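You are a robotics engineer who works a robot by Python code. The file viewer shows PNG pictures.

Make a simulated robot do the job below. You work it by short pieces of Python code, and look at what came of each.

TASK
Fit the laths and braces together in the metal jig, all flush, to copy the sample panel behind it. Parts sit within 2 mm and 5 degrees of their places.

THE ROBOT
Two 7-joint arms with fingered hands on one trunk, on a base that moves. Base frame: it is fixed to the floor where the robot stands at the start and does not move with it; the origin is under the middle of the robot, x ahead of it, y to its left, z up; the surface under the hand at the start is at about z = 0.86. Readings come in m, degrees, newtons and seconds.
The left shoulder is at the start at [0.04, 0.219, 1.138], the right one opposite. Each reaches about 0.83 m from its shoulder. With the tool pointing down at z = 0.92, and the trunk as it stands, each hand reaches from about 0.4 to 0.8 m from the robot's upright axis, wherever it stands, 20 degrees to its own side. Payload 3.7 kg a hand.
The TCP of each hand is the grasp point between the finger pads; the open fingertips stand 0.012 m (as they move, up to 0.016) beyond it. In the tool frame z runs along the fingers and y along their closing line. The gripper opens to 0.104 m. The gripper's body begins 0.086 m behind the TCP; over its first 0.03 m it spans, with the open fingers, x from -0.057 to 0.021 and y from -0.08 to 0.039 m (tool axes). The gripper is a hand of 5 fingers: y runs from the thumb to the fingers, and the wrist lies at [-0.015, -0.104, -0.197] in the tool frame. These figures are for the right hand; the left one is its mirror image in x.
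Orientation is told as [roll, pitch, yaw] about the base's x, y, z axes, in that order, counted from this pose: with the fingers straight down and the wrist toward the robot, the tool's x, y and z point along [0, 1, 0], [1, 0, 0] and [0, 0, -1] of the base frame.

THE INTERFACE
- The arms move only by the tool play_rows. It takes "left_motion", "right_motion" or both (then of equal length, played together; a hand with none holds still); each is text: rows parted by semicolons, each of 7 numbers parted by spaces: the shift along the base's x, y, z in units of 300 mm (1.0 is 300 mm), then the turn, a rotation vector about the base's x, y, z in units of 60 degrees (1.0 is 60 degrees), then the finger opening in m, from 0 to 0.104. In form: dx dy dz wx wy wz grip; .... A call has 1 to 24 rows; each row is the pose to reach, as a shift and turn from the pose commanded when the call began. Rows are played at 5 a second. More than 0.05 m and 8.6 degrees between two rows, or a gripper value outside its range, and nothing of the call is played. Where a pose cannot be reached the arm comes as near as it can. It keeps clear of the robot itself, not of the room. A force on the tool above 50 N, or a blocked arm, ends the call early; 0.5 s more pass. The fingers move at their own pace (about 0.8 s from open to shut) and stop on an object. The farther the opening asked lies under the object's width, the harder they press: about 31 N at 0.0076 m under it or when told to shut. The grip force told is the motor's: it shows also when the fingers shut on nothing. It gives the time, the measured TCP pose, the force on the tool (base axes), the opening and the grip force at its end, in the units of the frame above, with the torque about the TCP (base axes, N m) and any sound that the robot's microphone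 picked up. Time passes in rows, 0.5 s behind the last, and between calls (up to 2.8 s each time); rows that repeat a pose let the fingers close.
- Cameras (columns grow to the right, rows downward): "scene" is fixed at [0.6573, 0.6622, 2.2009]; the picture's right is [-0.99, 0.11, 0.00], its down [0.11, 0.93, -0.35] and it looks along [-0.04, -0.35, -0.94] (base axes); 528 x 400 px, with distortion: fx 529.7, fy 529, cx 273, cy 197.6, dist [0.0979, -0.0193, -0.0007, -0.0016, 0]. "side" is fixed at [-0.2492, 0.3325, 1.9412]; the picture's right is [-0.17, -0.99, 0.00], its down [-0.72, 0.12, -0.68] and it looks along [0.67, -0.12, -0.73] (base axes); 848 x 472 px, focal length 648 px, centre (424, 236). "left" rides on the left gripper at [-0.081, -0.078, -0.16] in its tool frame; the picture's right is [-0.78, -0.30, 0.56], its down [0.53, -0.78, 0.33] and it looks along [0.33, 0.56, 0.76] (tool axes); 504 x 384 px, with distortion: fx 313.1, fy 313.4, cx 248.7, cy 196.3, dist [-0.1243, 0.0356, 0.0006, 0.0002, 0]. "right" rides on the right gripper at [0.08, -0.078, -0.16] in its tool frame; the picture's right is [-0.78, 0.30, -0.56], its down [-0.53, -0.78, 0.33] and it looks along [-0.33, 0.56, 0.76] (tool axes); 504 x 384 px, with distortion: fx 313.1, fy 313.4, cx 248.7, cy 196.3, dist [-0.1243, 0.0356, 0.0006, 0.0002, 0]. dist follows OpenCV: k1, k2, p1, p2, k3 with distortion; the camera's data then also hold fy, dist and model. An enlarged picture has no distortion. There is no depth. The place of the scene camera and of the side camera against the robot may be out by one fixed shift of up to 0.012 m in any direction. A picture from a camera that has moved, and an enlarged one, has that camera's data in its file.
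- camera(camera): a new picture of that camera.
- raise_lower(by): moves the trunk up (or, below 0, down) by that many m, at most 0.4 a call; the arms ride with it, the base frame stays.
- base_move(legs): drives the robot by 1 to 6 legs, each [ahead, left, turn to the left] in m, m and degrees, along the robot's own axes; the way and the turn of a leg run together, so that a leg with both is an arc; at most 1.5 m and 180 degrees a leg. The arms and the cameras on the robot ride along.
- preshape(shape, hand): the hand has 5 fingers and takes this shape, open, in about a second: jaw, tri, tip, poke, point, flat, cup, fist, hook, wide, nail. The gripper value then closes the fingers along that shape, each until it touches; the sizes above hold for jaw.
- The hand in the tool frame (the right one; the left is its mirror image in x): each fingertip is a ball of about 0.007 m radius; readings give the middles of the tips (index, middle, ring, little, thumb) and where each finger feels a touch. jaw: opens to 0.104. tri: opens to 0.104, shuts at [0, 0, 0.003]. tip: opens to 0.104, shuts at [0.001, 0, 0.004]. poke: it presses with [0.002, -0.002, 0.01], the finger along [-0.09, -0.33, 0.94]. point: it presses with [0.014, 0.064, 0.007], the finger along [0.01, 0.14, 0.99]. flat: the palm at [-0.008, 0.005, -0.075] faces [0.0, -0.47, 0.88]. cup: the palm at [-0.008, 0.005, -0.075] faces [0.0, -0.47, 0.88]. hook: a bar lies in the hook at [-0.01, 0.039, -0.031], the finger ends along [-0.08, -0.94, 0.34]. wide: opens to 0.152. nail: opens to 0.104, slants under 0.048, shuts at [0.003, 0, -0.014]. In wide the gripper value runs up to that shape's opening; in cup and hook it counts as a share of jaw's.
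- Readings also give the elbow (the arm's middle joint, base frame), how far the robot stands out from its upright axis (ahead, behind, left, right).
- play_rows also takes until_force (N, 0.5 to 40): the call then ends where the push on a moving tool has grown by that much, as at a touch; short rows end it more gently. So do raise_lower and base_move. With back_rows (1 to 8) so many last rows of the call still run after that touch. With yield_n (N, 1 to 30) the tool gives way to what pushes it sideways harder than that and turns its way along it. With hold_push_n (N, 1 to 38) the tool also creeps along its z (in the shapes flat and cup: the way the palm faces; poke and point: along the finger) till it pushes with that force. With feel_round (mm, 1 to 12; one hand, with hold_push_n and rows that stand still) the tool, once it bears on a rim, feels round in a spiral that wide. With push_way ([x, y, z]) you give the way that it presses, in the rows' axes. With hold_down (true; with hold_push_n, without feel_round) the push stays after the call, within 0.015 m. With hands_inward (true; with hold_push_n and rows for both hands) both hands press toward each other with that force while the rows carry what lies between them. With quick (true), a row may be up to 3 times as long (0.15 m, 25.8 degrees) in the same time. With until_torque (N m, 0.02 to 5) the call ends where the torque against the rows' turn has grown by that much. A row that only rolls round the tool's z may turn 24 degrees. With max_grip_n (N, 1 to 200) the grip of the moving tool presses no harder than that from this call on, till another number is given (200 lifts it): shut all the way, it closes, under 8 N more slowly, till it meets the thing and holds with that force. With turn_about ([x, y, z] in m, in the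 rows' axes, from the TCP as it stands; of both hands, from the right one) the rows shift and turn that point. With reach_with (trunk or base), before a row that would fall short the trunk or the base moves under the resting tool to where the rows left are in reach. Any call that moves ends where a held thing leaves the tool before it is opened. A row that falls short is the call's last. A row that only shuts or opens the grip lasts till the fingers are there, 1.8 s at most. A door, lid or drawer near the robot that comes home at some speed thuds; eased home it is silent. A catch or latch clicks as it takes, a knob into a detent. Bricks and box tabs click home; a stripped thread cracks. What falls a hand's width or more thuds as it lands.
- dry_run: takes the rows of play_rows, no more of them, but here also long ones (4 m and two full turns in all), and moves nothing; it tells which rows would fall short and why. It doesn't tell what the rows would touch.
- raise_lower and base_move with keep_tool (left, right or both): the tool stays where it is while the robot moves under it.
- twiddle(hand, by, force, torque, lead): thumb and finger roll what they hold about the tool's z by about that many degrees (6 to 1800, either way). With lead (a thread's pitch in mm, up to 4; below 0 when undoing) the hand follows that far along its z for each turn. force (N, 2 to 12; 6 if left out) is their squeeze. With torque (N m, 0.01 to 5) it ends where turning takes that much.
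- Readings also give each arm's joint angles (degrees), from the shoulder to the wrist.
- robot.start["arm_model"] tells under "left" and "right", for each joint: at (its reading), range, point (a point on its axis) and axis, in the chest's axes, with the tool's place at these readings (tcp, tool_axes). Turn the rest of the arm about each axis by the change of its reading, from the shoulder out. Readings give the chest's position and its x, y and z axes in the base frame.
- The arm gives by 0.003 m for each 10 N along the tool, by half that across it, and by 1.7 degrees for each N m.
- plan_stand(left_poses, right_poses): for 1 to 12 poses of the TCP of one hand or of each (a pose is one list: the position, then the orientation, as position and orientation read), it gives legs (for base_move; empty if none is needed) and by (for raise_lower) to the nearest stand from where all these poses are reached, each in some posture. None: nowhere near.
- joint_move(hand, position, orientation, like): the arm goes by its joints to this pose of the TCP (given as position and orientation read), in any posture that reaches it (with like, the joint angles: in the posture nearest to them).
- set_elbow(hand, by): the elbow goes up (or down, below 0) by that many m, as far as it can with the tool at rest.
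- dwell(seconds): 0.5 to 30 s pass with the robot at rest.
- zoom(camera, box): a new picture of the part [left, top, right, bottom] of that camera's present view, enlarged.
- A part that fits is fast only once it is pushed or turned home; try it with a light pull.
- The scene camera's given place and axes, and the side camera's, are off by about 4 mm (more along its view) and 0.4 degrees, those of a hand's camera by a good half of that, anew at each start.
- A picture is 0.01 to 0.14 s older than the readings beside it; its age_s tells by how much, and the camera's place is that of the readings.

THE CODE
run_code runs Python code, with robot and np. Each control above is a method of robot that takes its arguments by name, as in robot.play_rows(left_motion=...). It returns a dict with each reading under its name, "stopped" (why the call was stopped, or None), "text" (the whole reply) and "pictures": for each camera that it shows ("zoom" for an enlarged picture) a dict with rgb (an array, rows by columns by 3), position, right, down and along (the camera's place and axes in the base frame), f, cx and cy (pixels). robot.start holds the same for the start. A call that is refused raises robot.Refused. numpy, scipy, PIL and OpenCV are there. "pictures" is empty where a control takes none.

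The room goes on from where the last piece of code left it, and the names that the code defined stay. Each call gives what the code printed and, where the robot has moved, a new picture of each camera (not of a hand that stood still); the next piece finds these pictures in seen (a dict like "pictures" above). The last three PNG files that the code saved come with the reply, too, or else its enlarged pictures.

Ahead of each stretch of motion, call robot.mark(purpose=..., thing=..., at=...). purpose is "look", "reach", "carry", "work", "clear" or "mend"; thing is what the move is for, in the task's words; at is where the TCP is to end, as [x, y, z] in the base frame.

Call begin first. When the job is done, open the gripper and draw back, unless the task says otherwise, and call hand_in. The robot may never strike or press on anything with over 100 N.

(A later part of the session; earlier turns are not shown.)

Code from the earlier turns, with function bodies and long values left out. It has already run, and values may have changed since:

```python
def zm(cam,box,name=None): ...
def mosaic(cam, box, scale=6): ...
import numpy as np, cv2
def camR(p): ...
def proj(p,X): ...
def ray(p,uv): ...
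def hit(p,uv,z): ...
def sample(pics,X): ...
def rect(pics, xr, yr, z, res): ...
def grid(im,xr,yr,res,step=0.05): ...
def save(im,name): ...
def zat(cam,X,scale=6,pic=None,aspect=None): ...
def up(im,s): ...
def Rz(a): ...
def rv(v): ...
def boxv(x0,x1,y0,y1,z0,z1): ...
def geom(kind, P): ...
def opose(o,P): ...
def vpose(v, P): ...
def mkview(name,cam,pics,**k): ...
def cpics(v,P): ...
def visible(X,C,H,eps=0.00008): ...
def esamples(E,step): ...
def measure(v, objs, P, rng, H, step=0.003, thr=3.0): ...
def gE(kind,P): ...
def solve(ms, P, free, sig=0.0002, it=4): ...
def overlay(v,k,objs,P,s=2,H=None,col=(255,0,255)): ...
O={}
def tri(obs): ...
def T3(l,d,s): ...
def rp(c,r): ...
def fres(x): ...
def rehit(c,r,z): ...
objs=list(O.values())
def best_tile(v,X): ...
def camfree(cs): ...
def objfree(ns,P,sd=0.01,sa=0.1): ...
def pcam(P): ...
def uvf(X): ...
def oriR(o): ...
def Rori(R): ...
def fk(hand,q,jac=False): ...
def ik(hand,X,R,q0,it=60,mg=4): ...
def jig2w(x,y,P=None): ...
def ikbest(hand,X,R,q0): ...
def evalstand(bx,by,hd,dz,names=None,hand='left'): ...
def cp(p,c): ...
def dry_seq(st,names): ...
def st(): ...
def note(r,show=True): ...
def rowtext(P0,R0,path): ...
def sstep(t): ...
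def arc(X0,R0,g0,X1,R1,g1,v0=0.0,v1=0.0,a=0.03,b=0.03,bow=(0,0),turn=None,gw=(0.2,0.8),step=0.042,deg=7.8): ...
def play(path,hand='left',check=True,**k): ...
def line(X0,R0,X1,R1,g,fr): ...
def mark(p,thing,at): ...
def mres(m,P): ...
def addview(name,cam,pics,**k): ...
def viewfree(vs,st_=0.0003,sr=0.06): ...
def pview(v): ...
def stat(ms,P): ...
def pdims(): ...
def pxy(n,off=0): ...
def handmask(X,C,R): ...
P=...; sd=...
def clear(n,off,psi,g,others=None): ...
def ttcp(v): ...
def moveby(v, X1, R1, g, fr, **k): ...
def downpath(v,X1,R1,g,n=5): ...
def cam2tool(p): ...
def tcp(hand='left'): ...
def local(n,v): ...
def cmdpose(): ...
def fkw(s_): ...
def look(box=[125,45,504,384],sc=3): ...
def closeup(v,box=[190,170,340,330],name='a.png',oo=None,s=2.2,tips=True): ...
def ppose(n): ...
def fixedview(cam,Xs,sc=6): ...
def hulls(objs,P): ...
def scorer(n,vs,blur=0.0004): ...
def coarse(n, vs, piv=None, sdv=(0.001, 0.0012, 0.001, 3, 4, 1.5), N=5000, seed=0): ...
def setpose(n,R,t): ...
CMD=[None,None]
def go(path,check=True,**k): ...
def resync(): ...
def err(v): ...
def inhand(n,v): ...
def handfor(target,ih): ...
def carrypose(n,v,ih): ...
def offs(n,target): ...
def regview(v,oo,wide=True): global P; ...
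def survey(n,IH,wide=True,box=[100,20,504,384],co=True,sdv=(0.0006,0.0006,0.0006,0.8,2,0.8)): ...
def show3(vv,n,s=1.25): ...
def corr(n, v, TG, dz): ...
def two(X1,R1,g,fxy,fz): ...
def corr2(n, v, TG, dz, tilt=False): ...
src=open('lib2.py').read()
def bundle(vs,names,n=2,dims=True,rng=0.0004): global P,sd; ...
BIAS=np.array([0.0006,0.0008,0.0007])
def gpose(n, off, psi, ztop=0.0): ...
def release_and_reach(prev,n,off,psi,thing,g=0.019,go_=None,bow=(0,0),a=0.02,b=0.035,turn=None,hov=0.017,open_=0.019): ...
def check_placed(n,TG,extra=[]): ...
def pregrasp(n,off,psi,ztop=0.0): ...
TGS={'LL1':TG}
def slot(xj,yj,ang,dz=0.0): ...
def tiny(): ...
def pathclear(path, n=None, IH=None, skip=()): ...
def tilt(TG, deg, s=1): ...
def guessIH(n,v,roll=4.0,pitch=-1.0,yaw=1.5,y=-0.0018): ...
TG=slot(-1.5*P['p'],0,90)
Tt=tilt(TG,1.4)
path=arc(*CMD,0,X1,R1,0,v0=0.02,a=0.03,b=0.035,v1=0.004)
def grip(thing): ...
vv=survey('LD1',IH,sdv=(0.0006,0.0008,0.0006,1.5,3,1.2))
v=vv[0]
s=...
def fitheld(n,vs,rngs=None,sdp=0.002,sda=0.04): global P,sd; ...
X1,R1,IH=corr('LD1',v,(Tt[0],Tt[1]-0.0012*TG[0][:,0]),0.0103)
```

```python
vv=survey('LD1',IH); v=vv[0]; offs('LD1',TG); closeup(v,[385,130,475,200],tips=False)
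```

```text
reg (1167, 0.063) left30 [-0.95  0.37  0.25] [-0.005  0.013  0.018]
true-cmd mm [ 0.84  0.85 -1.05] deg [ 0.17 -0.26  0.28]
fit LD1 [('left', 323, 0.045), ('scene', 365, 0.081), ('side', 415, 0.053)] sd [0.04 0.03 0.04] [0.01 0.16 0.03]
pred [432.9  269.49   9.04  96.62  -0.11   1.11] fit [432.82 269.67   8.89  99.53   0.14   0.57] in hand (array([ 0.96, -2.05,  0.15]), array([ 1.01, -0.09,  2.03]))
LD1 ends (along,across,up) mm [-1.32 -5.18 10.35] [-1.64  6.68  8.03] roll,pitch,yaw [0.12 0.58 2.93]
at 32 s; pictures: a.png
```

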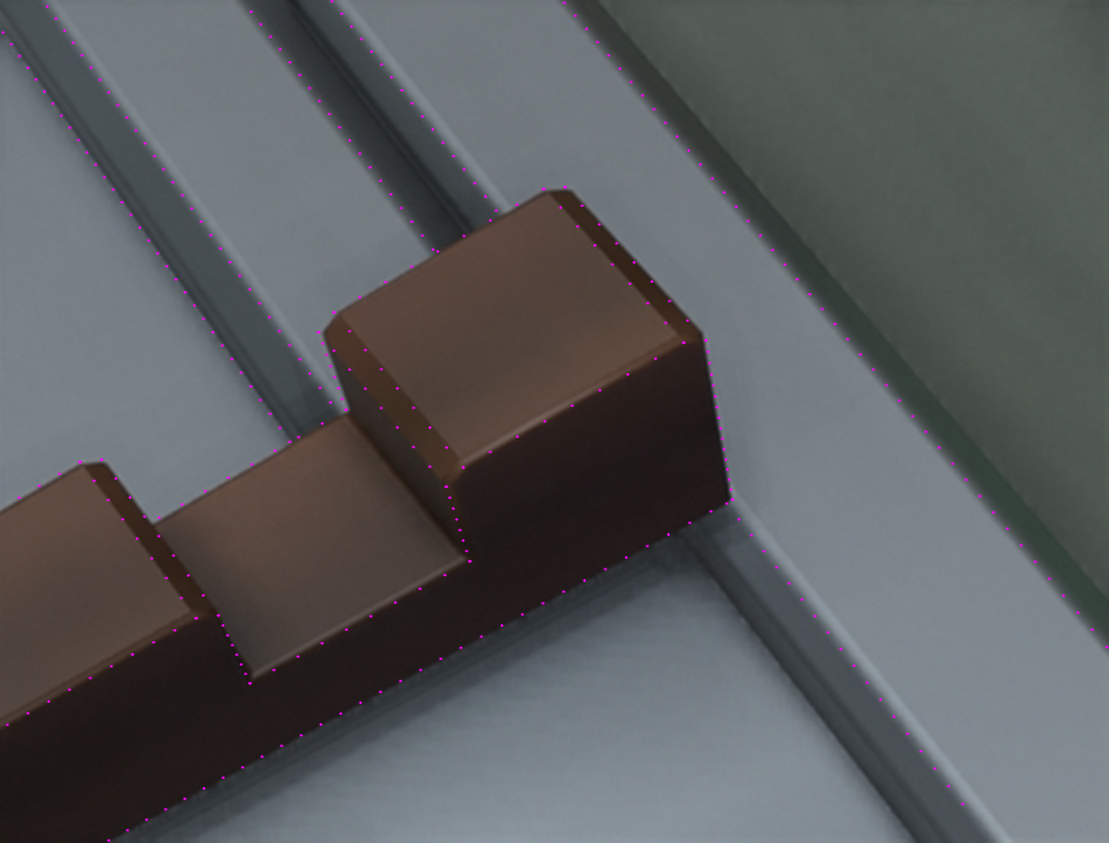

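```python
def quick(n,IH):
    # pose in the hand from the hand camera alone
    z=[robot.zoom(camera='left',box=b)['pictures']['zoom'] for b in([290,130,470,267],[130,240,298,368])]
    v=addview('leftq','left',z,mask=handmask); carrypose(n,v,IH)
    coarse(n,[v],piv=(-IH[0].T@IH[1]),sdv=(0.0002,0.0003,0.0002,1.5,0.5,0.5),N=900); fitheld(n,[v],sdp=0.0003,sda=0.01)
    print(local(n,v))
IH=inhand('LD1',v); keep=opose(O['LD1'],P)
for i in range(3):
    r=note(robot.dwell(seconds=0.5),False); print(r['time_s'],r['left_width'],r['left_finger_force'],r['left_fingertips'][:2],r['left_fingertips'][4]); quick('LD1',IH)
tiny()
```

```text
32.1 0.004 11.8 [[-0.0093, 0.0093, 0.005], [0.0082, 0.0088, 0.004]] [-0.0011, -0.0114, 0.0034]
fit LD1 [('left', 315, 0.054)] sd [0.08 0.05 0.13] [0.05 0.26 0.1 ]
(array([ 0.9 , -1.99,  0.28]), array([ 1.  , -0.16,  1.72]))
32.6 0.004 11.9 [[-0.0093, 0.0093, 0.005], [0.0082, 0.0088, 0.004]] [-0.0011, -0.0114, 0.0034]
fit LD1 [('left', 311, 0.044)] sd [0.08 0.05 0.13] [0.05 0.26 0.1 ]
(array([ 0.9, -2. ,  0.2]), array([ 1.01, -0.14,  2.16]))
33.1 0.0041 11.8 [[-0.0092, 0.0076, 0.0039], [0.0082, 0.0088, 0.004]] [-0.0011, -0.0114, 0.0034]
fit LD1 [('left', 302, 0.043)] sd [0.08 0.05 0.13] [0.05 0.26 0.1 ]
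(array([ 1.09, -2.02,  0.06]), array([ 1.63, -0.05,  2.22]))
at 33 s; pictures: scene, side, t.png
```

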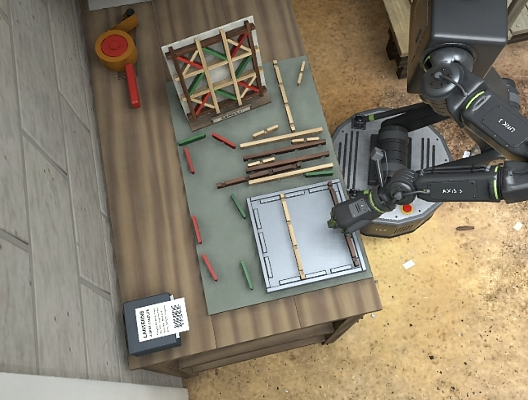

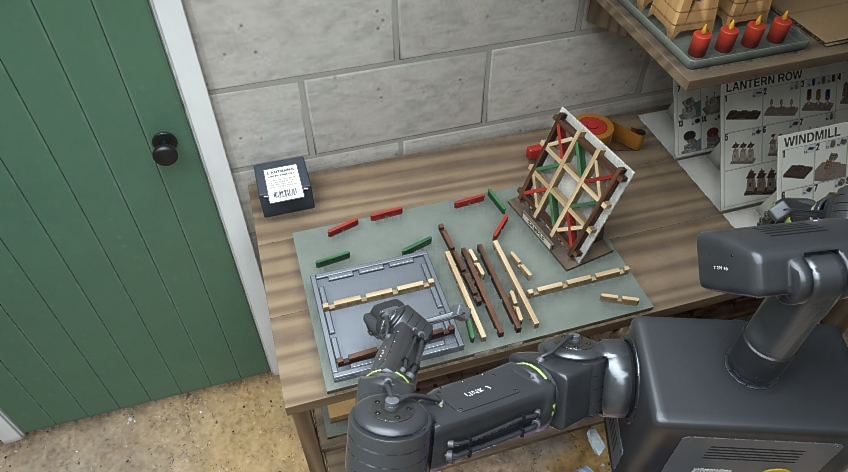

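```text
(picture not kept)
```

```python
setpose('LD1',*keep); v=vv[0]
def set_yaw(n,v,yaw,pitch=None):
    # replace the measured turn in the hand by an expected one (about the pinch)
    Rl,tl=inhand(n,v); y0=np.degrees(np.arctan(Rl[1,0]/Rl[0,0])); D=Rz(np.radians(yaw-y0)); piv=np.array([0,-0.002,0.003])
    carrypose(n,v,(D@Rl,piv+D@(tl-piv)))
set_yaw('LD1',v,1.4)
Tt=tilt(TG,1.5); X1,R1,IH=corr('LD1',v,(Tt[0],Tt[1]-0.0010*TG[0][:,0]),0.0105); print((X1-CMD[0])*1000,Rori(R1))
mark('carry','dark lath to the near outer place in the jig',X1-[0,0,0.0105])
r=go(two(X1,R1,0,[0.4,0.85,1,1],[0.4,0.85,1,1]),check=False)
```

```text
[0.5889 0.745  1.3281] [-1.7619 -1.7095  7.7717]
t 34.0 stop None pos [0.4358, 0.2696, 0.9156] [-1.5, -1.6, 8.3] F [-0.7, -0.5, -0.5] w 0.0041 grip 11.6 q [51.8, 135.4, -82.7, 136.9, 59.9, -24.0, 51.3] chest [0.0987, -0.1545, 1.1346]
   | left_touch: [[-0.0083, 0.0043, 0.0045], [0.0074, 0.005, 0.0032], -, -, [-0.0012, -0.0065, 0.0028]]
at 34 s; pictures: scene, side
```

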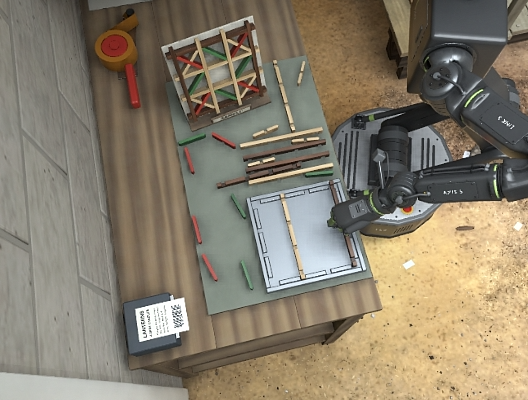

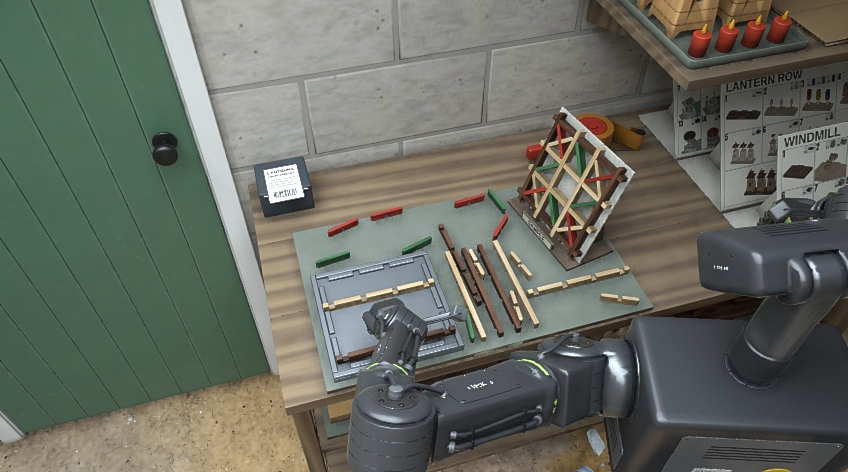

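```python
vv=survey('LD1',IH,sdv=(0.0006,0.0006,0.0006,1.3,1.5,0.6)); v=vv[0]; offs('LD1',TG); tiny()
```

```text
reg (1226, 0.06) left33 [-1.3   1.11  0.07] [ 0.039 -0.048 -0.054]
true-cmd mm [0.89 0.23 0.23] deg [0.12 0.06 0.49]
fit LD1 [('left', 317, 0.04), ('scene', 342, 0.048), ('side', 410, 0.038)] sd [0.04 0.02 0.04] [0.01 0.16 0.03]
pred [433.46 269.59  11.49  96.81   0.33   1.5 ] fit [433.49 269.74  11.38  96.57   0.46   1.59] in hand (array([ 1.12, -1.96,  0.26]), array([1.64, 0.  , 2.17]))
LD1 ends (along,across,up) mm [-1.44  0.12 14.88] [-1.53  0.03  8.47] roll,pitch,yaw [ 0.46  1.59 -0.03]
at 34 s; pictures: t.png
```

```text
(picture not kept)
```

```python
def partpath(n,v,TG,steps,g=0.0):
    # steps: (along, across, height of the middle) in mm, pitch in degrees (+ lowers the part's +x end)
    path=[]
    for al,ac,z,pt in steps:
        R=TG[0]@rv([0,np.radians(pt),0]); X1,R1,IH=corr(n,v,(R,TG[1]+TG[0]@[al/1000,ac/1000,0]),z/1000); path.append((X1,R1,g))
    return path,IH
path,IH=partpath('LD1',v,TG,[(-1.2,0,8.8,1.6),(-0.9,0,5.8,1.6),(0.7,0,4.6,1.6),(0.9,0,3.2,1.3),(0.6,0,1.3,0.6),(0.3,0,-0.2,0),(0.2,0,-0.8,0)])
r=go(path,check=False,until_force=7)
```

```text
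t 35.6 stop None pos [0.4327, 0.2705, 0.9028] [0.0, -2.2, 8.3] F [0.9, 0.1, 2.1] w 0.0042 grip 12.0 q [56.2, 133.8, -86.8, 137.5, 52.8, -27.1, 54.5] chest [0.0987, -0.1546, 1.1346]
   | left_touch: [[-0.0088, 0.0039, 0.004], [0.0071, 0.0053, 0.0026], -, -, [-0.001, -0.007, 0.0037]]
at 36 s; pictures: scene, left, side
```

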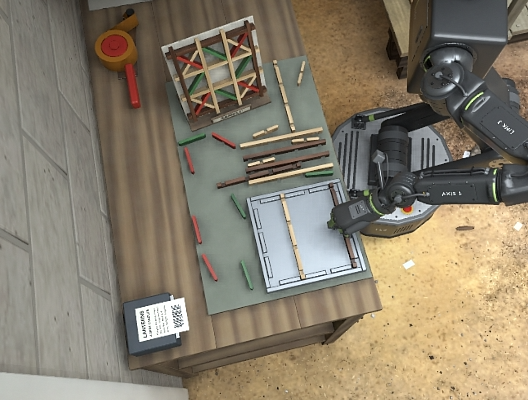

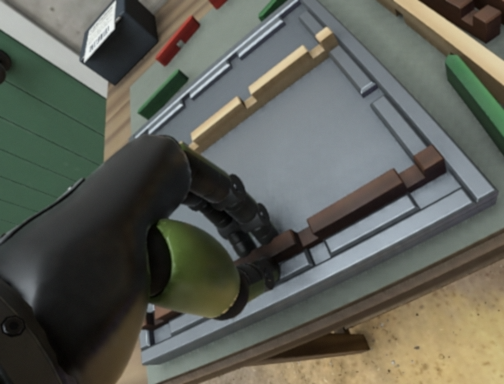

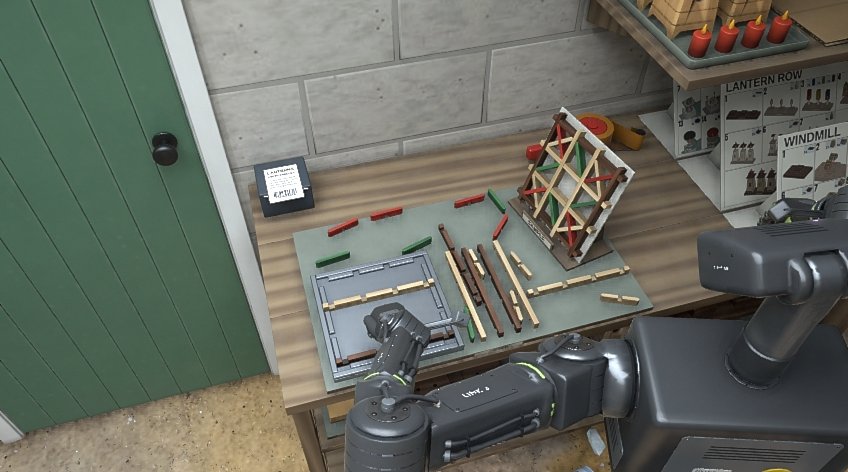

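```python
vv=survey('LD1',IH,sdv=(0.0006,0.0006,0.0006,1.0,1.5,0.8)); v=vv[0]; offs('LD1',TG); closeup(v,[250,100,490,280],s=1.6)
```

```text
reg (1114, 0.071) left36 [-0.52  1.56  0.2 ] [ 0.016  0.03  -0.037]
true-cmd mm [0.18 0.42 1.55] deg [ 0.14 -0.09  0.5 ]
fit LD1 [('left', 302, 0.043), ('scene', 357, 0.058), ('side', 391, 0.037)] sd [0.05 0.02 0.04] [0.01 0.18 0.03]
pred [432.7  271.63   0.22  96.61  -0.14   0.  ] fit [432.84 271.56   0.38  96.6   -0.49   0.26] in hand (array([ 1.12, -1.93,  0.1 ]), array([1.64, 0.26, 1.82]))
LD1 ends (along,across,up) mm [0.4  0.52 1.21] [0.4  0.5  0.15] roll,pitch,yaw [-0.49  0.26 -0.01]
at 36 s; pictures: a.png
```

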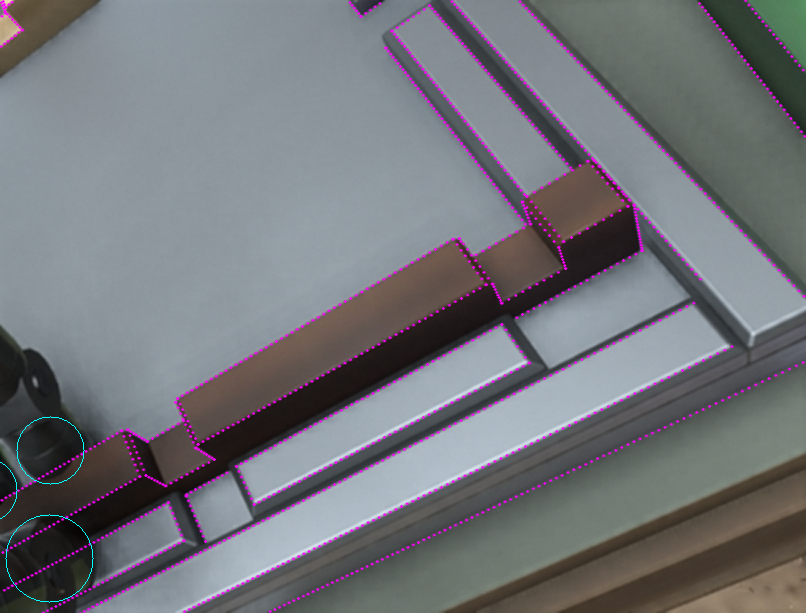

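```python
def release_and_reach(prev,n,off,psi,thing,g=0.019,bow=(0,0),a=0.02,b=0.035,turn=None,hov=0.017,open_=0.019,dry=False,ztop=0.0):
    X0,R0=CMD; X1,R1=gpose(n,off,psi,ztop); print(clear(n,off,Rori(R1)[2],g))
    X1=X1-BIAS; Xs=X0+[0,0,0.0015]
    path=arc(Xs,R0,open_,X1+[0,0,hov],R1,g,v0=0.016,a=a,b=b,v1=0.003,bow=bow,turn=turn); path.append(path[-1]); pathclear(path)
    t=robot.dry_run(left_motion=rowtext(X0,R0,path[:24]))['text']
    if dry or not t.startswith('every row'): print('NOT MOVED',t[:400]); return
    mark('clear',prev,X0+[0,0,0.017])
    go([(X0+[0,0,0.0005],R0,open_),(Xs,R0,open_)],check=False)
    mark('reach',thing,X1)
    return go(path,check=False)
for off in(0.050,0.054,0.058): print(off,clear('LD2',off,-79.4,0.019))
r=release_and_reach('dark lath, seated in the jig','LD2',0.052,-80,'second dark lath (notches up), at its free end')
```

```text
0.05 [('index', 3.8, 'UD1'), ('middle', 20.7, 'UD1'), ('thumb', 8.4, 'UL1')]
0.054 [('index', 7.8, 'UD1'), ('middle', 24.7, 'UD1'), ('thumb', 12.4, 'UL1')]
0.058 [('index', 11.8, 'UD1'), ('middle', 28.7, 'UD1'), ('thumb', 16.4, 'UL1')]
[('index', 5.8, 'UD1'), ('middle', 22.8, 'UD1'), ('thumb', 10.4, 'UL1')]
clear jig:1 LD1:5 LD1:11 jig:26 jig:29 jig:30 LL1:22 LL1:21 LL1:19 LL1:19 jig:27 LD2:24 UL1:19 UD1:16 :99 :99
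t 37.1 stop None pos [0.4354, 0.2705, 0.9051] [-0.1, -2.1, 8.3] F [0.2, 0.2, 0.9] w 0.0207 grip 0.2 q [56.1, 133.7, -86.5, 137.5, 53.0, -27.3, 54.5] chest [0.0988, -0.1545, 1.1346]
   | left_touch: [-, -, -, -, [-0.0028, -0.0209, 0.0119]]
t 41.3 stop None pos [0.6845, 0.1134, 0.906] [0.1, -0.2, -78.9] F [0.2, 1.3, -0.5] w 0.02 grip 0.1 q [56.1, 60.6, -41.7, 71.9, 102.0, -83.7, -62.0] chest [0.1017, -0.1556, 1.1348]
at 41 s; pictures: scene, left, side
```

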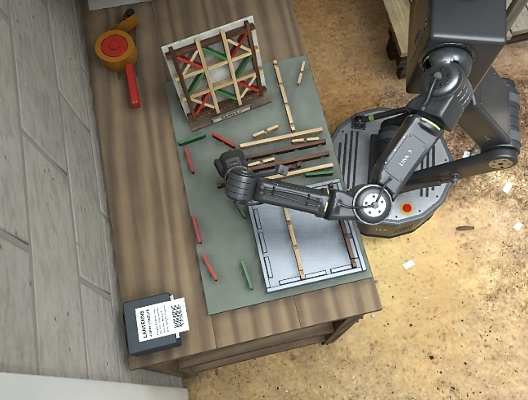

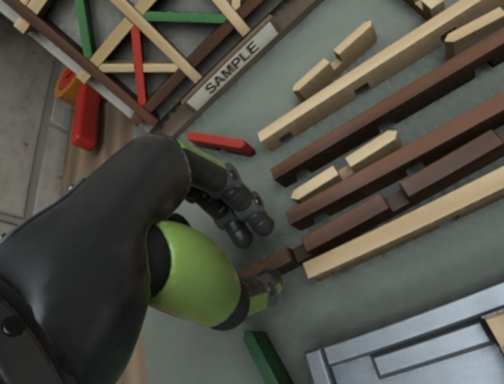

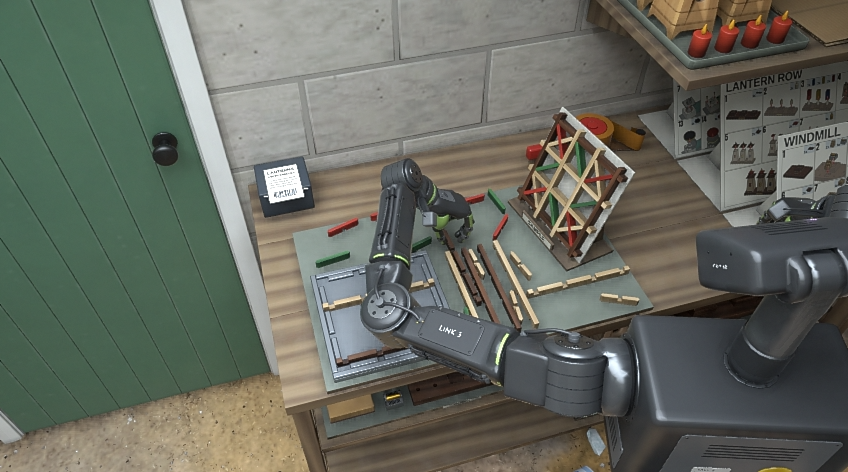

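```python
check_placed('LD1',TGS['LD1'])
YAWG=1.3
v,X1,R1=pregrasp('LD2',0.051,-80,-0.0002); print((X1-CMD[0])*1000)
r=go(two(X1,R1,0.019,[0.7,1,1,1,1],[0.15,0.55,0.9,1,1]),check=False); tiny()
```

```text
fit LD1 [('scene', 334, 0.046), ('side', 308, 0.046)] sd [0.08 0.03 0.07] [0.02 0.29 0.06]
LD1 ends (along,across,up) mm [0.05 0.43 0.2 ] [0.05 0.52 0.12] roll,pitch,yaw [-0.06  0.02  0.02]
reg (1083, 0.05) left41 [ 0.19 -0.27  0.41] [ 0.002  0.134 -0.001]
true-cmd mm [ 1.42 -1.34 -0.5 ] deg [-0.41  0.    0.45]
part in tool (array([-52.33,  -5.34,  15.84]), array([ 1.95, -0.07,  0.4 ]))
[ -1.8114   1.9824 -16.002 ]
t 42.4 stop None pos [0.683, 0.1145, 0.8917] [0.1, 0.1, -79.5] F [-0.8, -0.2, 0.2] w 0.02 grip 0.0 q [54.5, 60.4, -41.9, 71.7, 101.6, -82.5, -63.4] chest [0.1017, -0.1556, 1.1348]
at 42 s; pictures: scene, left, side, t.png
```

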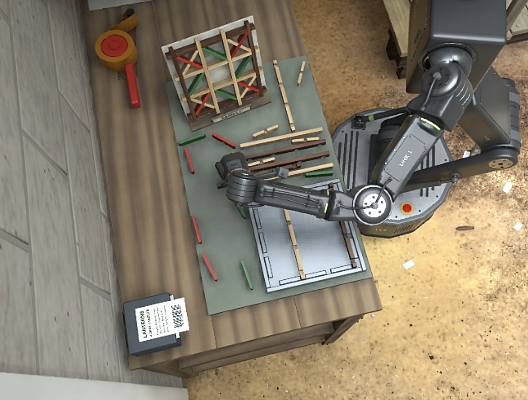

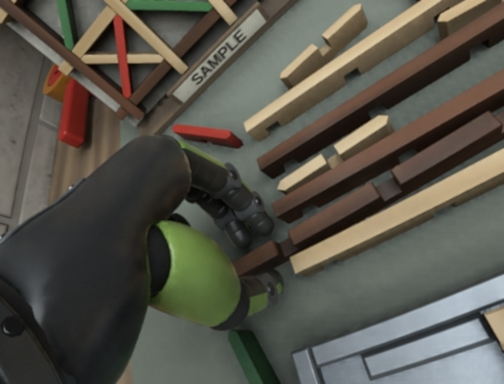

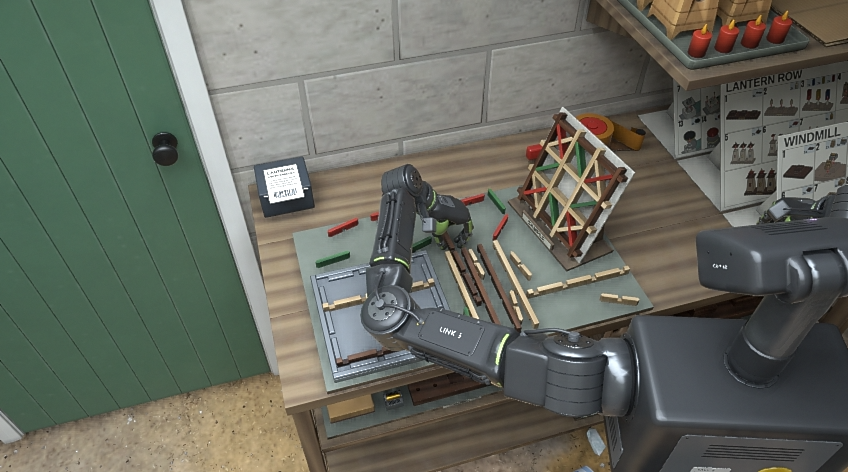

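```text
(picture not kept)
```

```python
v,X1,R1=pregrasp('LD2',0.051,-80,-0.0002); print((X1-CMD[0])*1000, st()['left_fingertips'])
closeup(v,s=1.6)
```

```text
reg (1055, 0.048) left42 [ 1.39 -0.04  1.04] [0.015 0.1   0.029]
true-cmd mm [ 2.22 -2.41  0.07] deg [-0.36  0.02  0.59]
part in tool (array([-51.57,  -3.68,   0.38]), array([ 1.44, -0.01, -0.06]))
[-0.7965  1.0701 -0.5678] [[-0.0089, 0.0168, 0.0046], [0.0079, 0.017, 0.0044], [0.0254, -0.0075, -0.057], [0.0362, -0.0087, -0.062], [-0.0001, -0.0179, 0.0036]]
at 42 s; pictures: a.png
```

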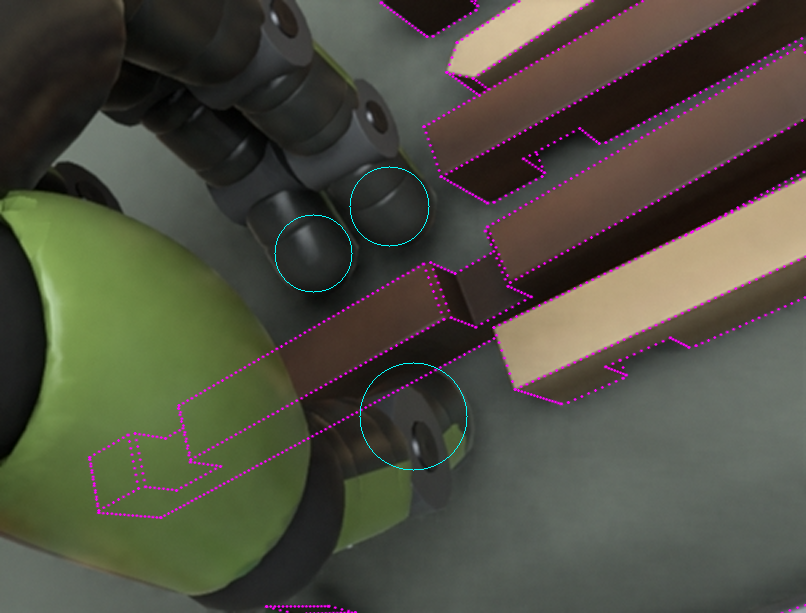

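```python
YG=-0.0018
mark('reach','second dark lath: grip it',CMD[0]); r=go([(CMD[0],CMD[1],0.004)],check=False,max_grip_n=18); print(r['left_fingertips'])
```

```text
t 43.7 stop None pos [0.6829, 0.1145, 0.8916] [0.1, 0.1, -79.5] F [0.5, 0.0, -0.1] w 0.0084 grip 17.5 q [54.5, 60.4, -41.9, 71.7, 101.6, -82.5, -63.5] chest [0.1017, -0.1556, 1.1348]
   | left_mean force: [0.07, 0.16, 0.03]
   | left_touch: [[-0.0082, 0.0051, 0.0035], [0.0096, 0.0058, 0.0027], -, -, [0.0, -0.0038, 0.0016]]
   | right_mean force: [-0.28, -0.1, 0.14]
[[-0.0082, 0.0101, 0.003], [0.0099, 0.0106, 0.0029], [0.0248, -0.0071, -0.0608], [0.0363, -0.0069, -0.0675], [-0.0001, -0.0085, 0.0024]]
at 44 s; pictures: scene, left, side
```

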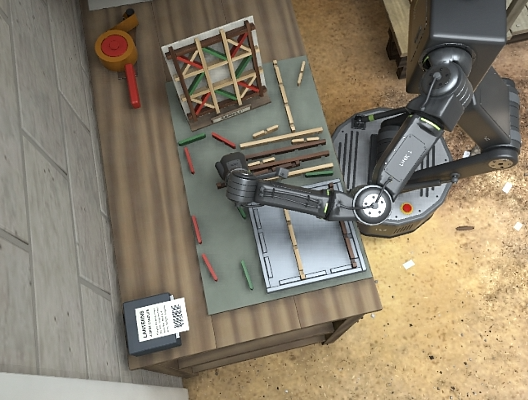

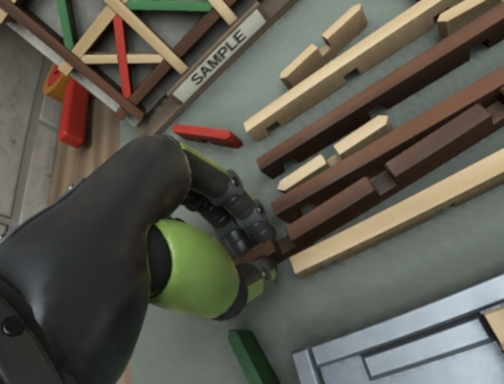

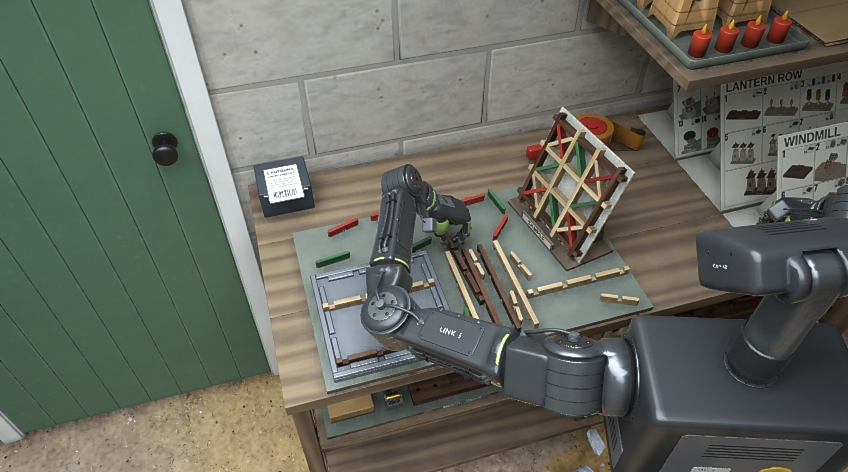

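```python
v=look([100,20,504,384]); regview(v,[o for o in objs if o['name'] not in('LD2','UD1')]); err(v)
print(ppose('LD2'),ppose('UD1'))
vd=fixedview('side',[[0.56,0.09,0.885],[0.67,0.1,0.885]]); vs=fixedview('scene',[[0.52,0.09,0.885],[0.68,0.1,0.885]])
coarse('LD2',[v,vd,vs],piv=[0.051,0,0.013],sdv=(0.0005,0.0018,0.0005,1.5,3,0.6)); fitheld('LD2',[v,vd,vs]); print(ppose('LD2'),local('LD2',v))
fitheld('UD1',[v,vd,vs]); print(ppose('UD1'))
closeup(v,[200,100,504,330])
```

```text
reg (766, 0.051) left43 [ 1.34 -0.02  1.11] [0.023 0.096 0.037]
true-cmd mm [ 2.11 -2.43  0.02] deg [-0.35  0.03  0.57]
[632.04 106.42   0.     9.15   0.     0.  ] [550.63  76.29   0.     6.61   0.     0.  ]
fit LD2 [('left', 316, 0.137), ('side', 427, 0.08), ('scene', 446, 0.169)] sd [0.03 0.06 0.09] [0.03 0.19 0.06]
[632.9  104.16   0.97  11.     2.79  -0.37] (array([-51.15,  -0.44,  -0.62]), array([-0.42, -0.38,  2.72]))
fit UD1 [('left', 102, 0.131), ('side', 187, 0.074), ('scene', 246, 0.096)] sd [0.06 0.07 0.17] [0.05 0.19 0.12]
[550.59  75.81   0.05   6.79   3.2   -0.12]
at 44 s; pictures: a.png
```

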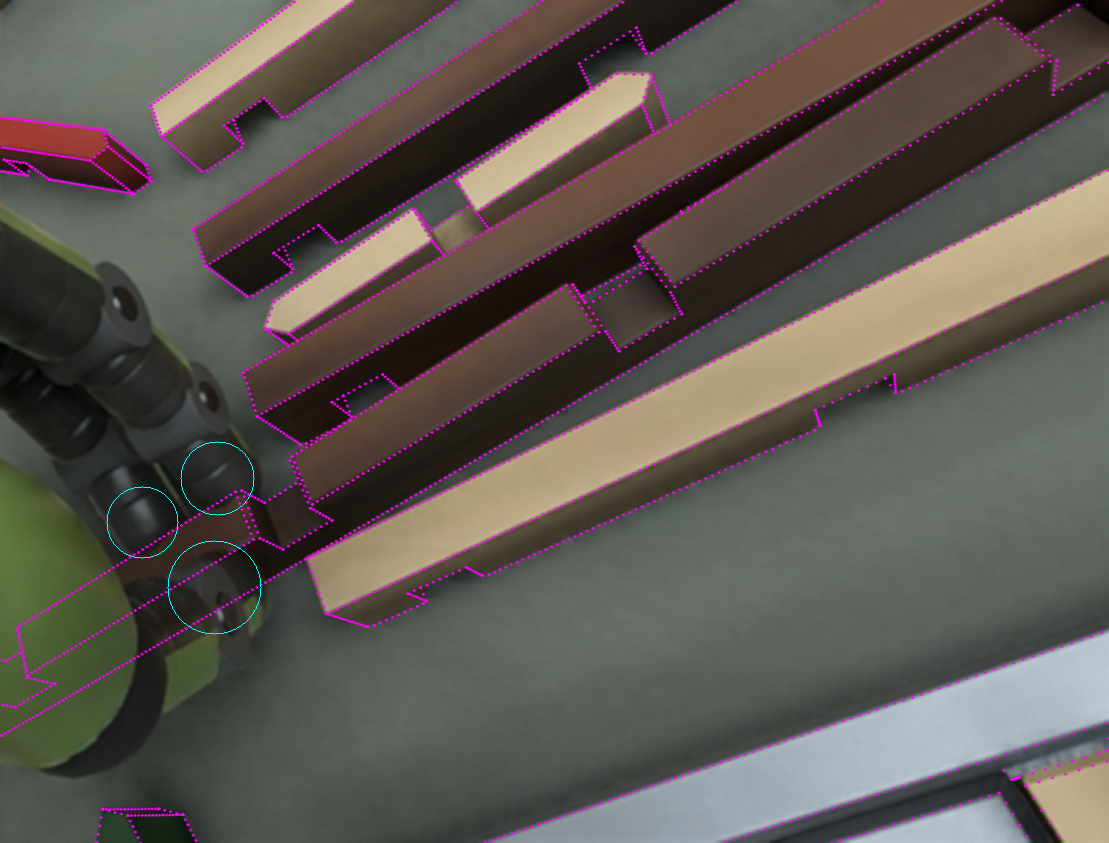

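```python
IH=inhand('LD2',v); TG=slot(1.5*P['p'],0,90); TGS['LD2']=TG
print(np.sign(IH[0][0,0]))
X1,R1=handfor((TG[0],TG[1]+[0,0,0.024]),IH); X1=X1-BIAS; print(X1,Rori(R1))
X0,R0=CMD; Ra=Rz(np.radians(-2.5))@R0; Xa=X0+[0,0.001,0.003]; g=0.004
path=[(X0+[0,0.0006,0.0008],Rz(np.radians(-1.6))@R0,g),(Xa,Ra,g)]+arc(Xa,Ra,g,X1,R1,g,v0=0.03,a=0.03,b=0.035,v1=0.004,step=0.036,deg=7); path.append(path[-1]); pathclear(path,'LD2',IH); print(len(path))
mark('carry','second dark lath to the far outer place in the jig',X1-[0,0,0.024]); r=go(path)
```

```text
1.0
[0.6245 0.3441 0.9253] [-0.3582 -2.7247  6.1788]
clear :99 UL1:-15 UL1:-11 UL1:2 UL1:19 UL1:29 UL1:33 UL1:36 UL1:38 UL1:40 UL1:41 UL1:41 jig:41 jig:40 jig:38 jig:35 jig:31 jig:25 jig:17 jig:17
20
t 48.1 stop None pos [0.6243, 0.3439, 0.9259] [-0.1, -2.7, 6.4] F [0.7, -0.8, 0.4] w 0.0079 grip 16.2 q [32.1, 106.9, -49.9, 96.3, 88.8, -34.1, 21.5] chest [0.1011, -0.1551, 1.1311]
   | left_touch: [[-0.0088, 0.0047, 0.0036], [0.0094, 0.005, 0.0037], -, -, [0.0, -0.0048, 0.0022]]
at 48 s; pictures: scene, left, side
```

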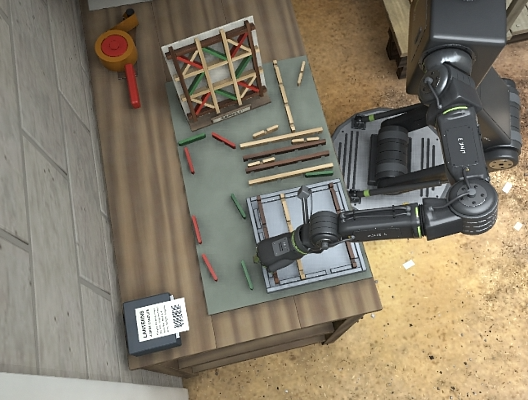

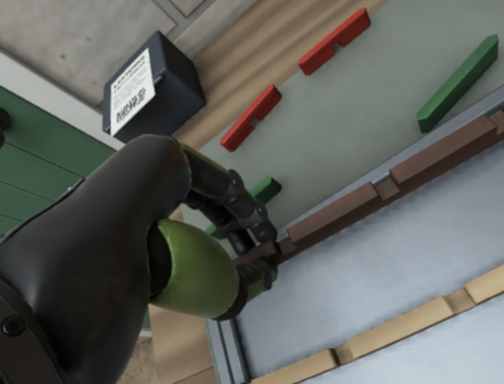

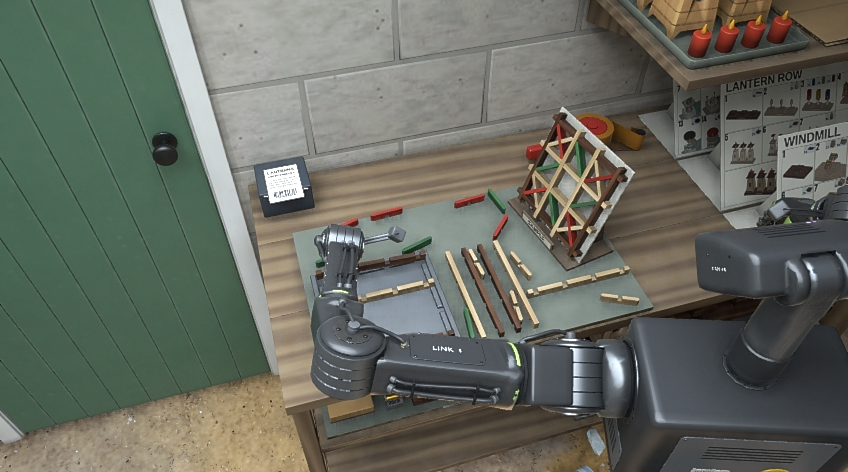

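```python
vv=survey('LD2',IH,sdv=(0.0006,0.001,0.0008,1.5,3,2.0)); v=vv[0]; offs('LD2',TG); closeup(v,[200,60,504,300],s=1.8)
def refit(names):
    for n in names:
        vs=fixedview('scene',[[*pxy(n,s),0.885] for s in((-0.06,0.06) if O[n]['kind'][0]=='l' else (0,))]); vd=fixedview('side',[[*pxy(n),0.885]])
        p0=ppose(n); fitheld(n,[vs,vd]); print(n,p0,'->',ppose(n))
P['UD1.rx']=0.; refit(['UD1','UL1','W1'])
```

```text
reg (553, 0.057) left46 [-0.05  1.06  0.74] [-0.037  0.004 -0.007]
true-cmd mm [1.   0.75 1.41] deg [ 0.11 -0.04  0.23]
fit LD2 [('left', 330, 0.037), ('scene', 350, 0.091), ('side', 467, 0.065)] sd [0.05 0.03 0.05] [0.02 0.16 0.04]
pred [630.7  293.99  24.31  96.83  -0.05  -0.1 ] fit [629.72 294.33  21.88  95.53  -1.11  -2.15] in hand (array([-51.3 ,  -1.83,   1.77]), array([ 0.96, -2.36,  1.64]))
LD2 ends (along,across,up) mm [ 0.49  2.46 17.82] [ 0.28 -1.81 26.53] roll,pitch,yaw [-1.13 -2.14 -1.07]
fit UD1 [('scene', 332, 0.038), ('side', 254, 0.037)] sd [0.05 0.06 0.16] [0.05 0.16 0.12]
UD1 [550.59  75.81   0.05   6.79   0.    -0.12] -> [550.83  75.45  -0.15   6.91  -0.08   0.16]
fit UL1 [('scene', 307, 0.052), ('side', 237, 0.035)] sd [0.06 0.07 0.19] [0.05 0.16 0.14]
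UL1 [546.27 113.06   0.     6.59   0.     0.  ] -> [546.18 113.    -0.27   6.62   0.06  -0.06]
fit W1 [('scene', 176, 0.047), ('side', 188, 0.048)] sd [0.07 0.1  0.13] [0.1  0.36 0.23]
W1 [621.81  70.2    0.     9.74   0.     0.  ] -> [621.73  70.29  -0.04   9.74   0.16  -0.06]
at 48 s; pictures: a.png
```

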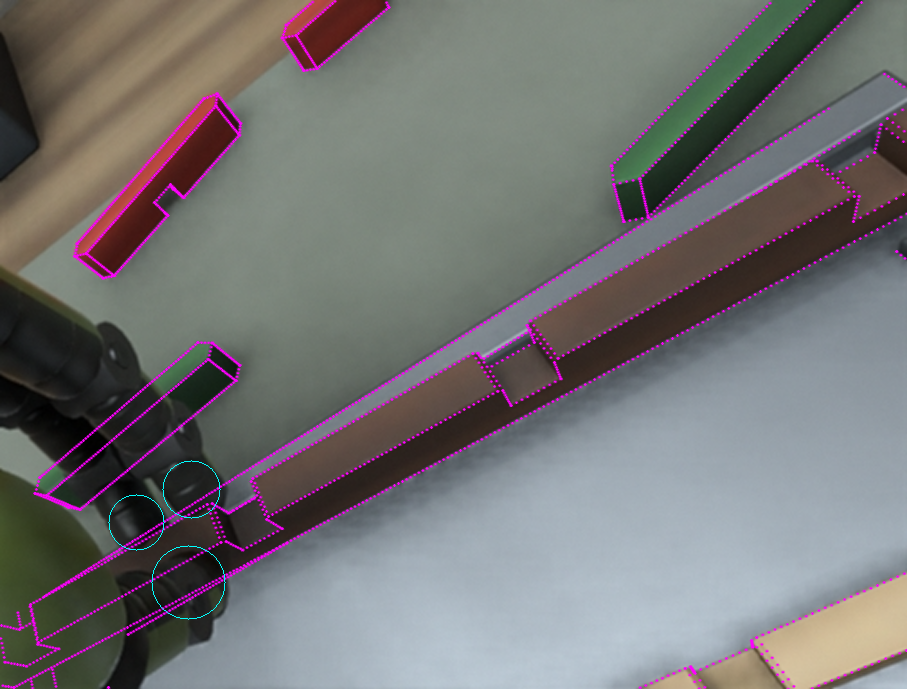

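```python
for n in('UD1','UL1','W1'):
    for k in('z','rx','ry'): P[n+'.'+k]=0.
path,IH=partpath('LD2',v,TG,[(1.2,0,11.0,-1.5)],0.004); X1,R1,_=path[0]; print((X1-CMD[0])*1000,Rori(R1))
r=go(two(X1,R1,0.004,[0.4,0.85,1,1],[0.2,0.65,1,1]),check=False)
```

```text
[ -0.3947   1.0102 -11.77  ] [-0.9978 -1.6115  7.2923]
t 49.0 stop None pos [0.6252, 0.3471, 0.9136] [-0.5, -1.8, 7.5] F [0.2, 0.0, -0.1] w 0.0079 grip 16.2 q [31.3, 105.5, -50.3, 95.2, 87.9, -34.1, 22.7] chest [0.1012, -0.1551, 1.1311]
   | left_touch: [[-0.009, 0.0045, 0.0024], [0.0092, 0.0045, 0.003], -, -, [0.0002, -0.0043, 0.0018]]
at 49 s; pictures: scene, left, side
```

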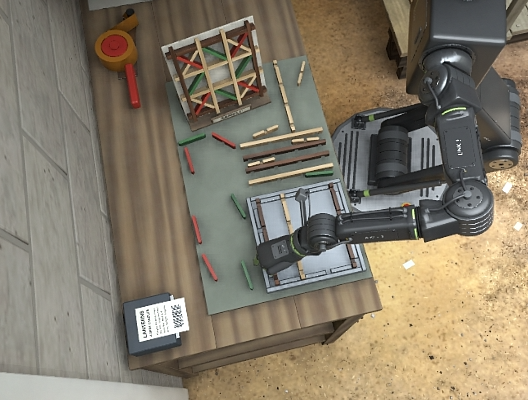

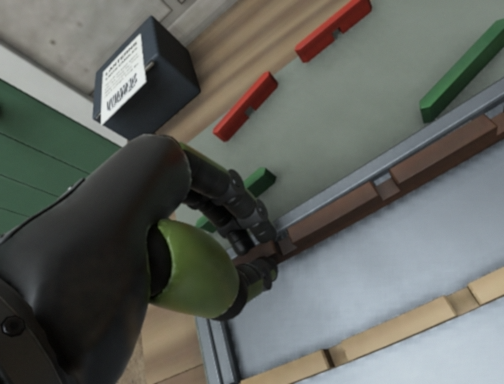

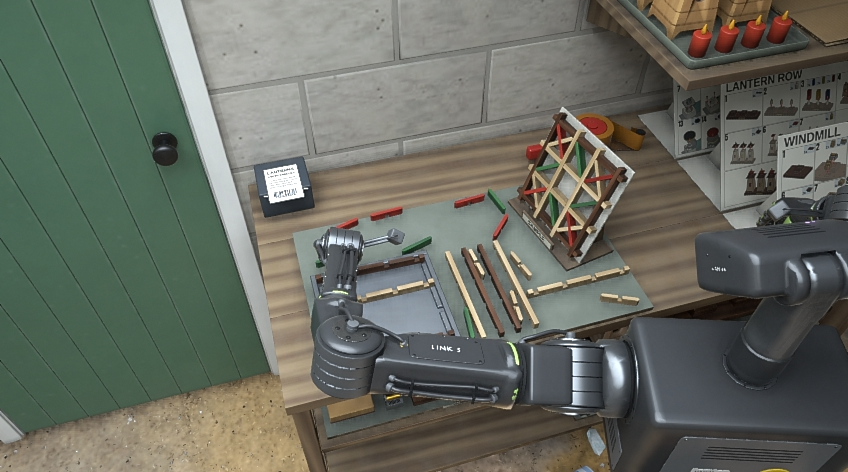

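```python
vv=survey('LD2',IH,sdv=(0.0006,0.0006,0.0006,1.0,1.5,0.6)); v=vv[0]; offs('LD2',TG); tiny()
```

```text
reg (530, 0.054) left55 [-0.08 -0.36 -0.31] [-0.068 -0.002 -0.014]
true-cmd mm [1.78 1.69 0.03] deg [ 0.42 -0.13  0.15]
fit LD2 [('left', 320, 0.065), ('scene', 346, 0.101), ('side', 463, 0.058)] sd [0.05 0.03 0.05] [0.02 0.17 0.04]
pred [630.7  296.21   9.06  96.53  -0.12  -1.8 ] fit [630.68 296.15   9.14  96.52  -0.17  -1.82] in hand (array([-51.37,  -1.87,   1.68]), array([ 0.97, -2.39,  1.59]))
LD2 ends (along,across,up) mm [ 2.14 -0.68  5.75] [ 2.03 -0.99 13.13] roll,pitch,yaw [-0.18 -1.82 -0.08]
at 49 s; pictures: t.png
```

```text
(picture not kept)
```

```python
path,IH=partpath('LD2',v,TG,[(1.3,0,8.6,-1.8),(0.8,0,5.8,-1.7),(-0.7,0,4.6,-1.6),(-0.9,0,3.0,-1.3),(-0.6,0,1.2,-0.6),(0,0,-0.4,-0.1),(0.2,0,-1.2,0)],0.004)
r=go(path,check=False,until_force=7)
```

```text
t 51.2 stop None pos [0.6256, 0.3441, 0.902] [-2.3, -1.5, 7.5] F [0.1, 0.8, 0.2] w 0.0084 grip 18.3 q [31.4, 104.8, -52.0, 94.4, 90.3, -32.2, 21.2] chest [0.1012, -0.155, 1.1311]
   | left_touch: [[-0.0094, 0.0053, 0.0033], [0.009, 0.0067, 0.003], -, -, [-0.0001, -0.0046, 0.0018]]
at 51 s; pictures: scene, left, side
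```

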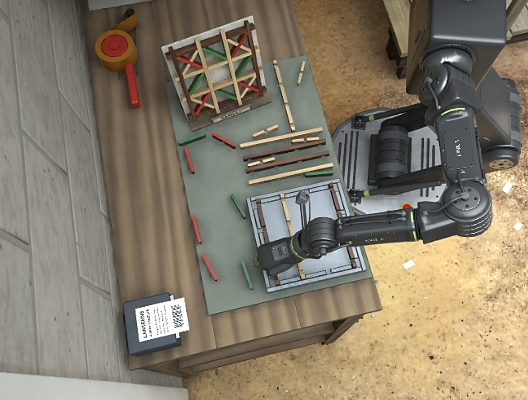

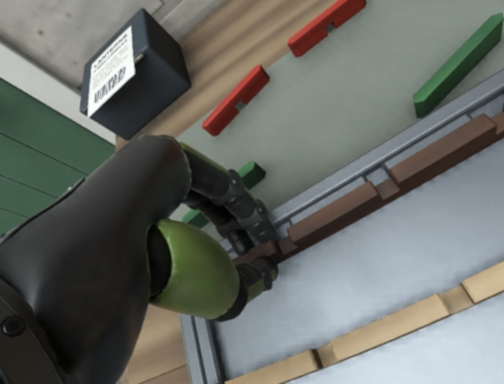

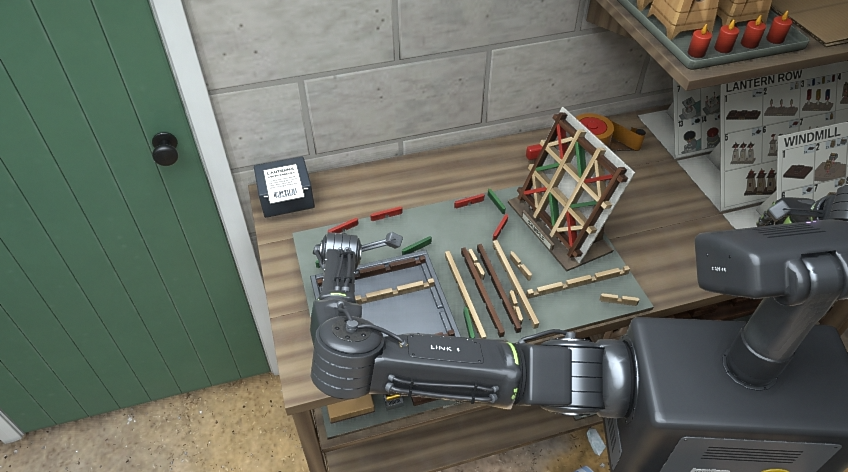

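```python
vv=survey('LD2',IH,sdv=(0.0006,0.0006,0.0006,1.0,1.5,0.8)); v=vv[0]; offs('LD2',TG); tiny()
```

```text
reg (545, 0.055) left58 [-1.27  1.66 -0.89] [-0.005  0.114 -0.049]
true-cmd mm [1.64 1.02 0.93] deg [ 0.41 -0.04  0.06]
fit LD2 [('left', 306, 0.069), ('scene', 306, 0.119), ('side', 422, 0.054)] sd [0.08 0.03 0.05] [0.03 0.25 0.05]
pred [629.82 293.5   -0.6   96.51   0.08   0.01] fit [629.97 293.49  -0.33  96.67   0.5    0.04] in hand (array([-51.4 ,  -1.58,   1.43]), array([ 0.8 , -2.36,  2.  ]))
LD2 ends (along,across,up) mm [-0.48  0.02  0.04] [-0.48  0.32 -0.11] roll,pitch,yaw [0.5  0.04 0.07]
at 51 s; pictures: t.png
```

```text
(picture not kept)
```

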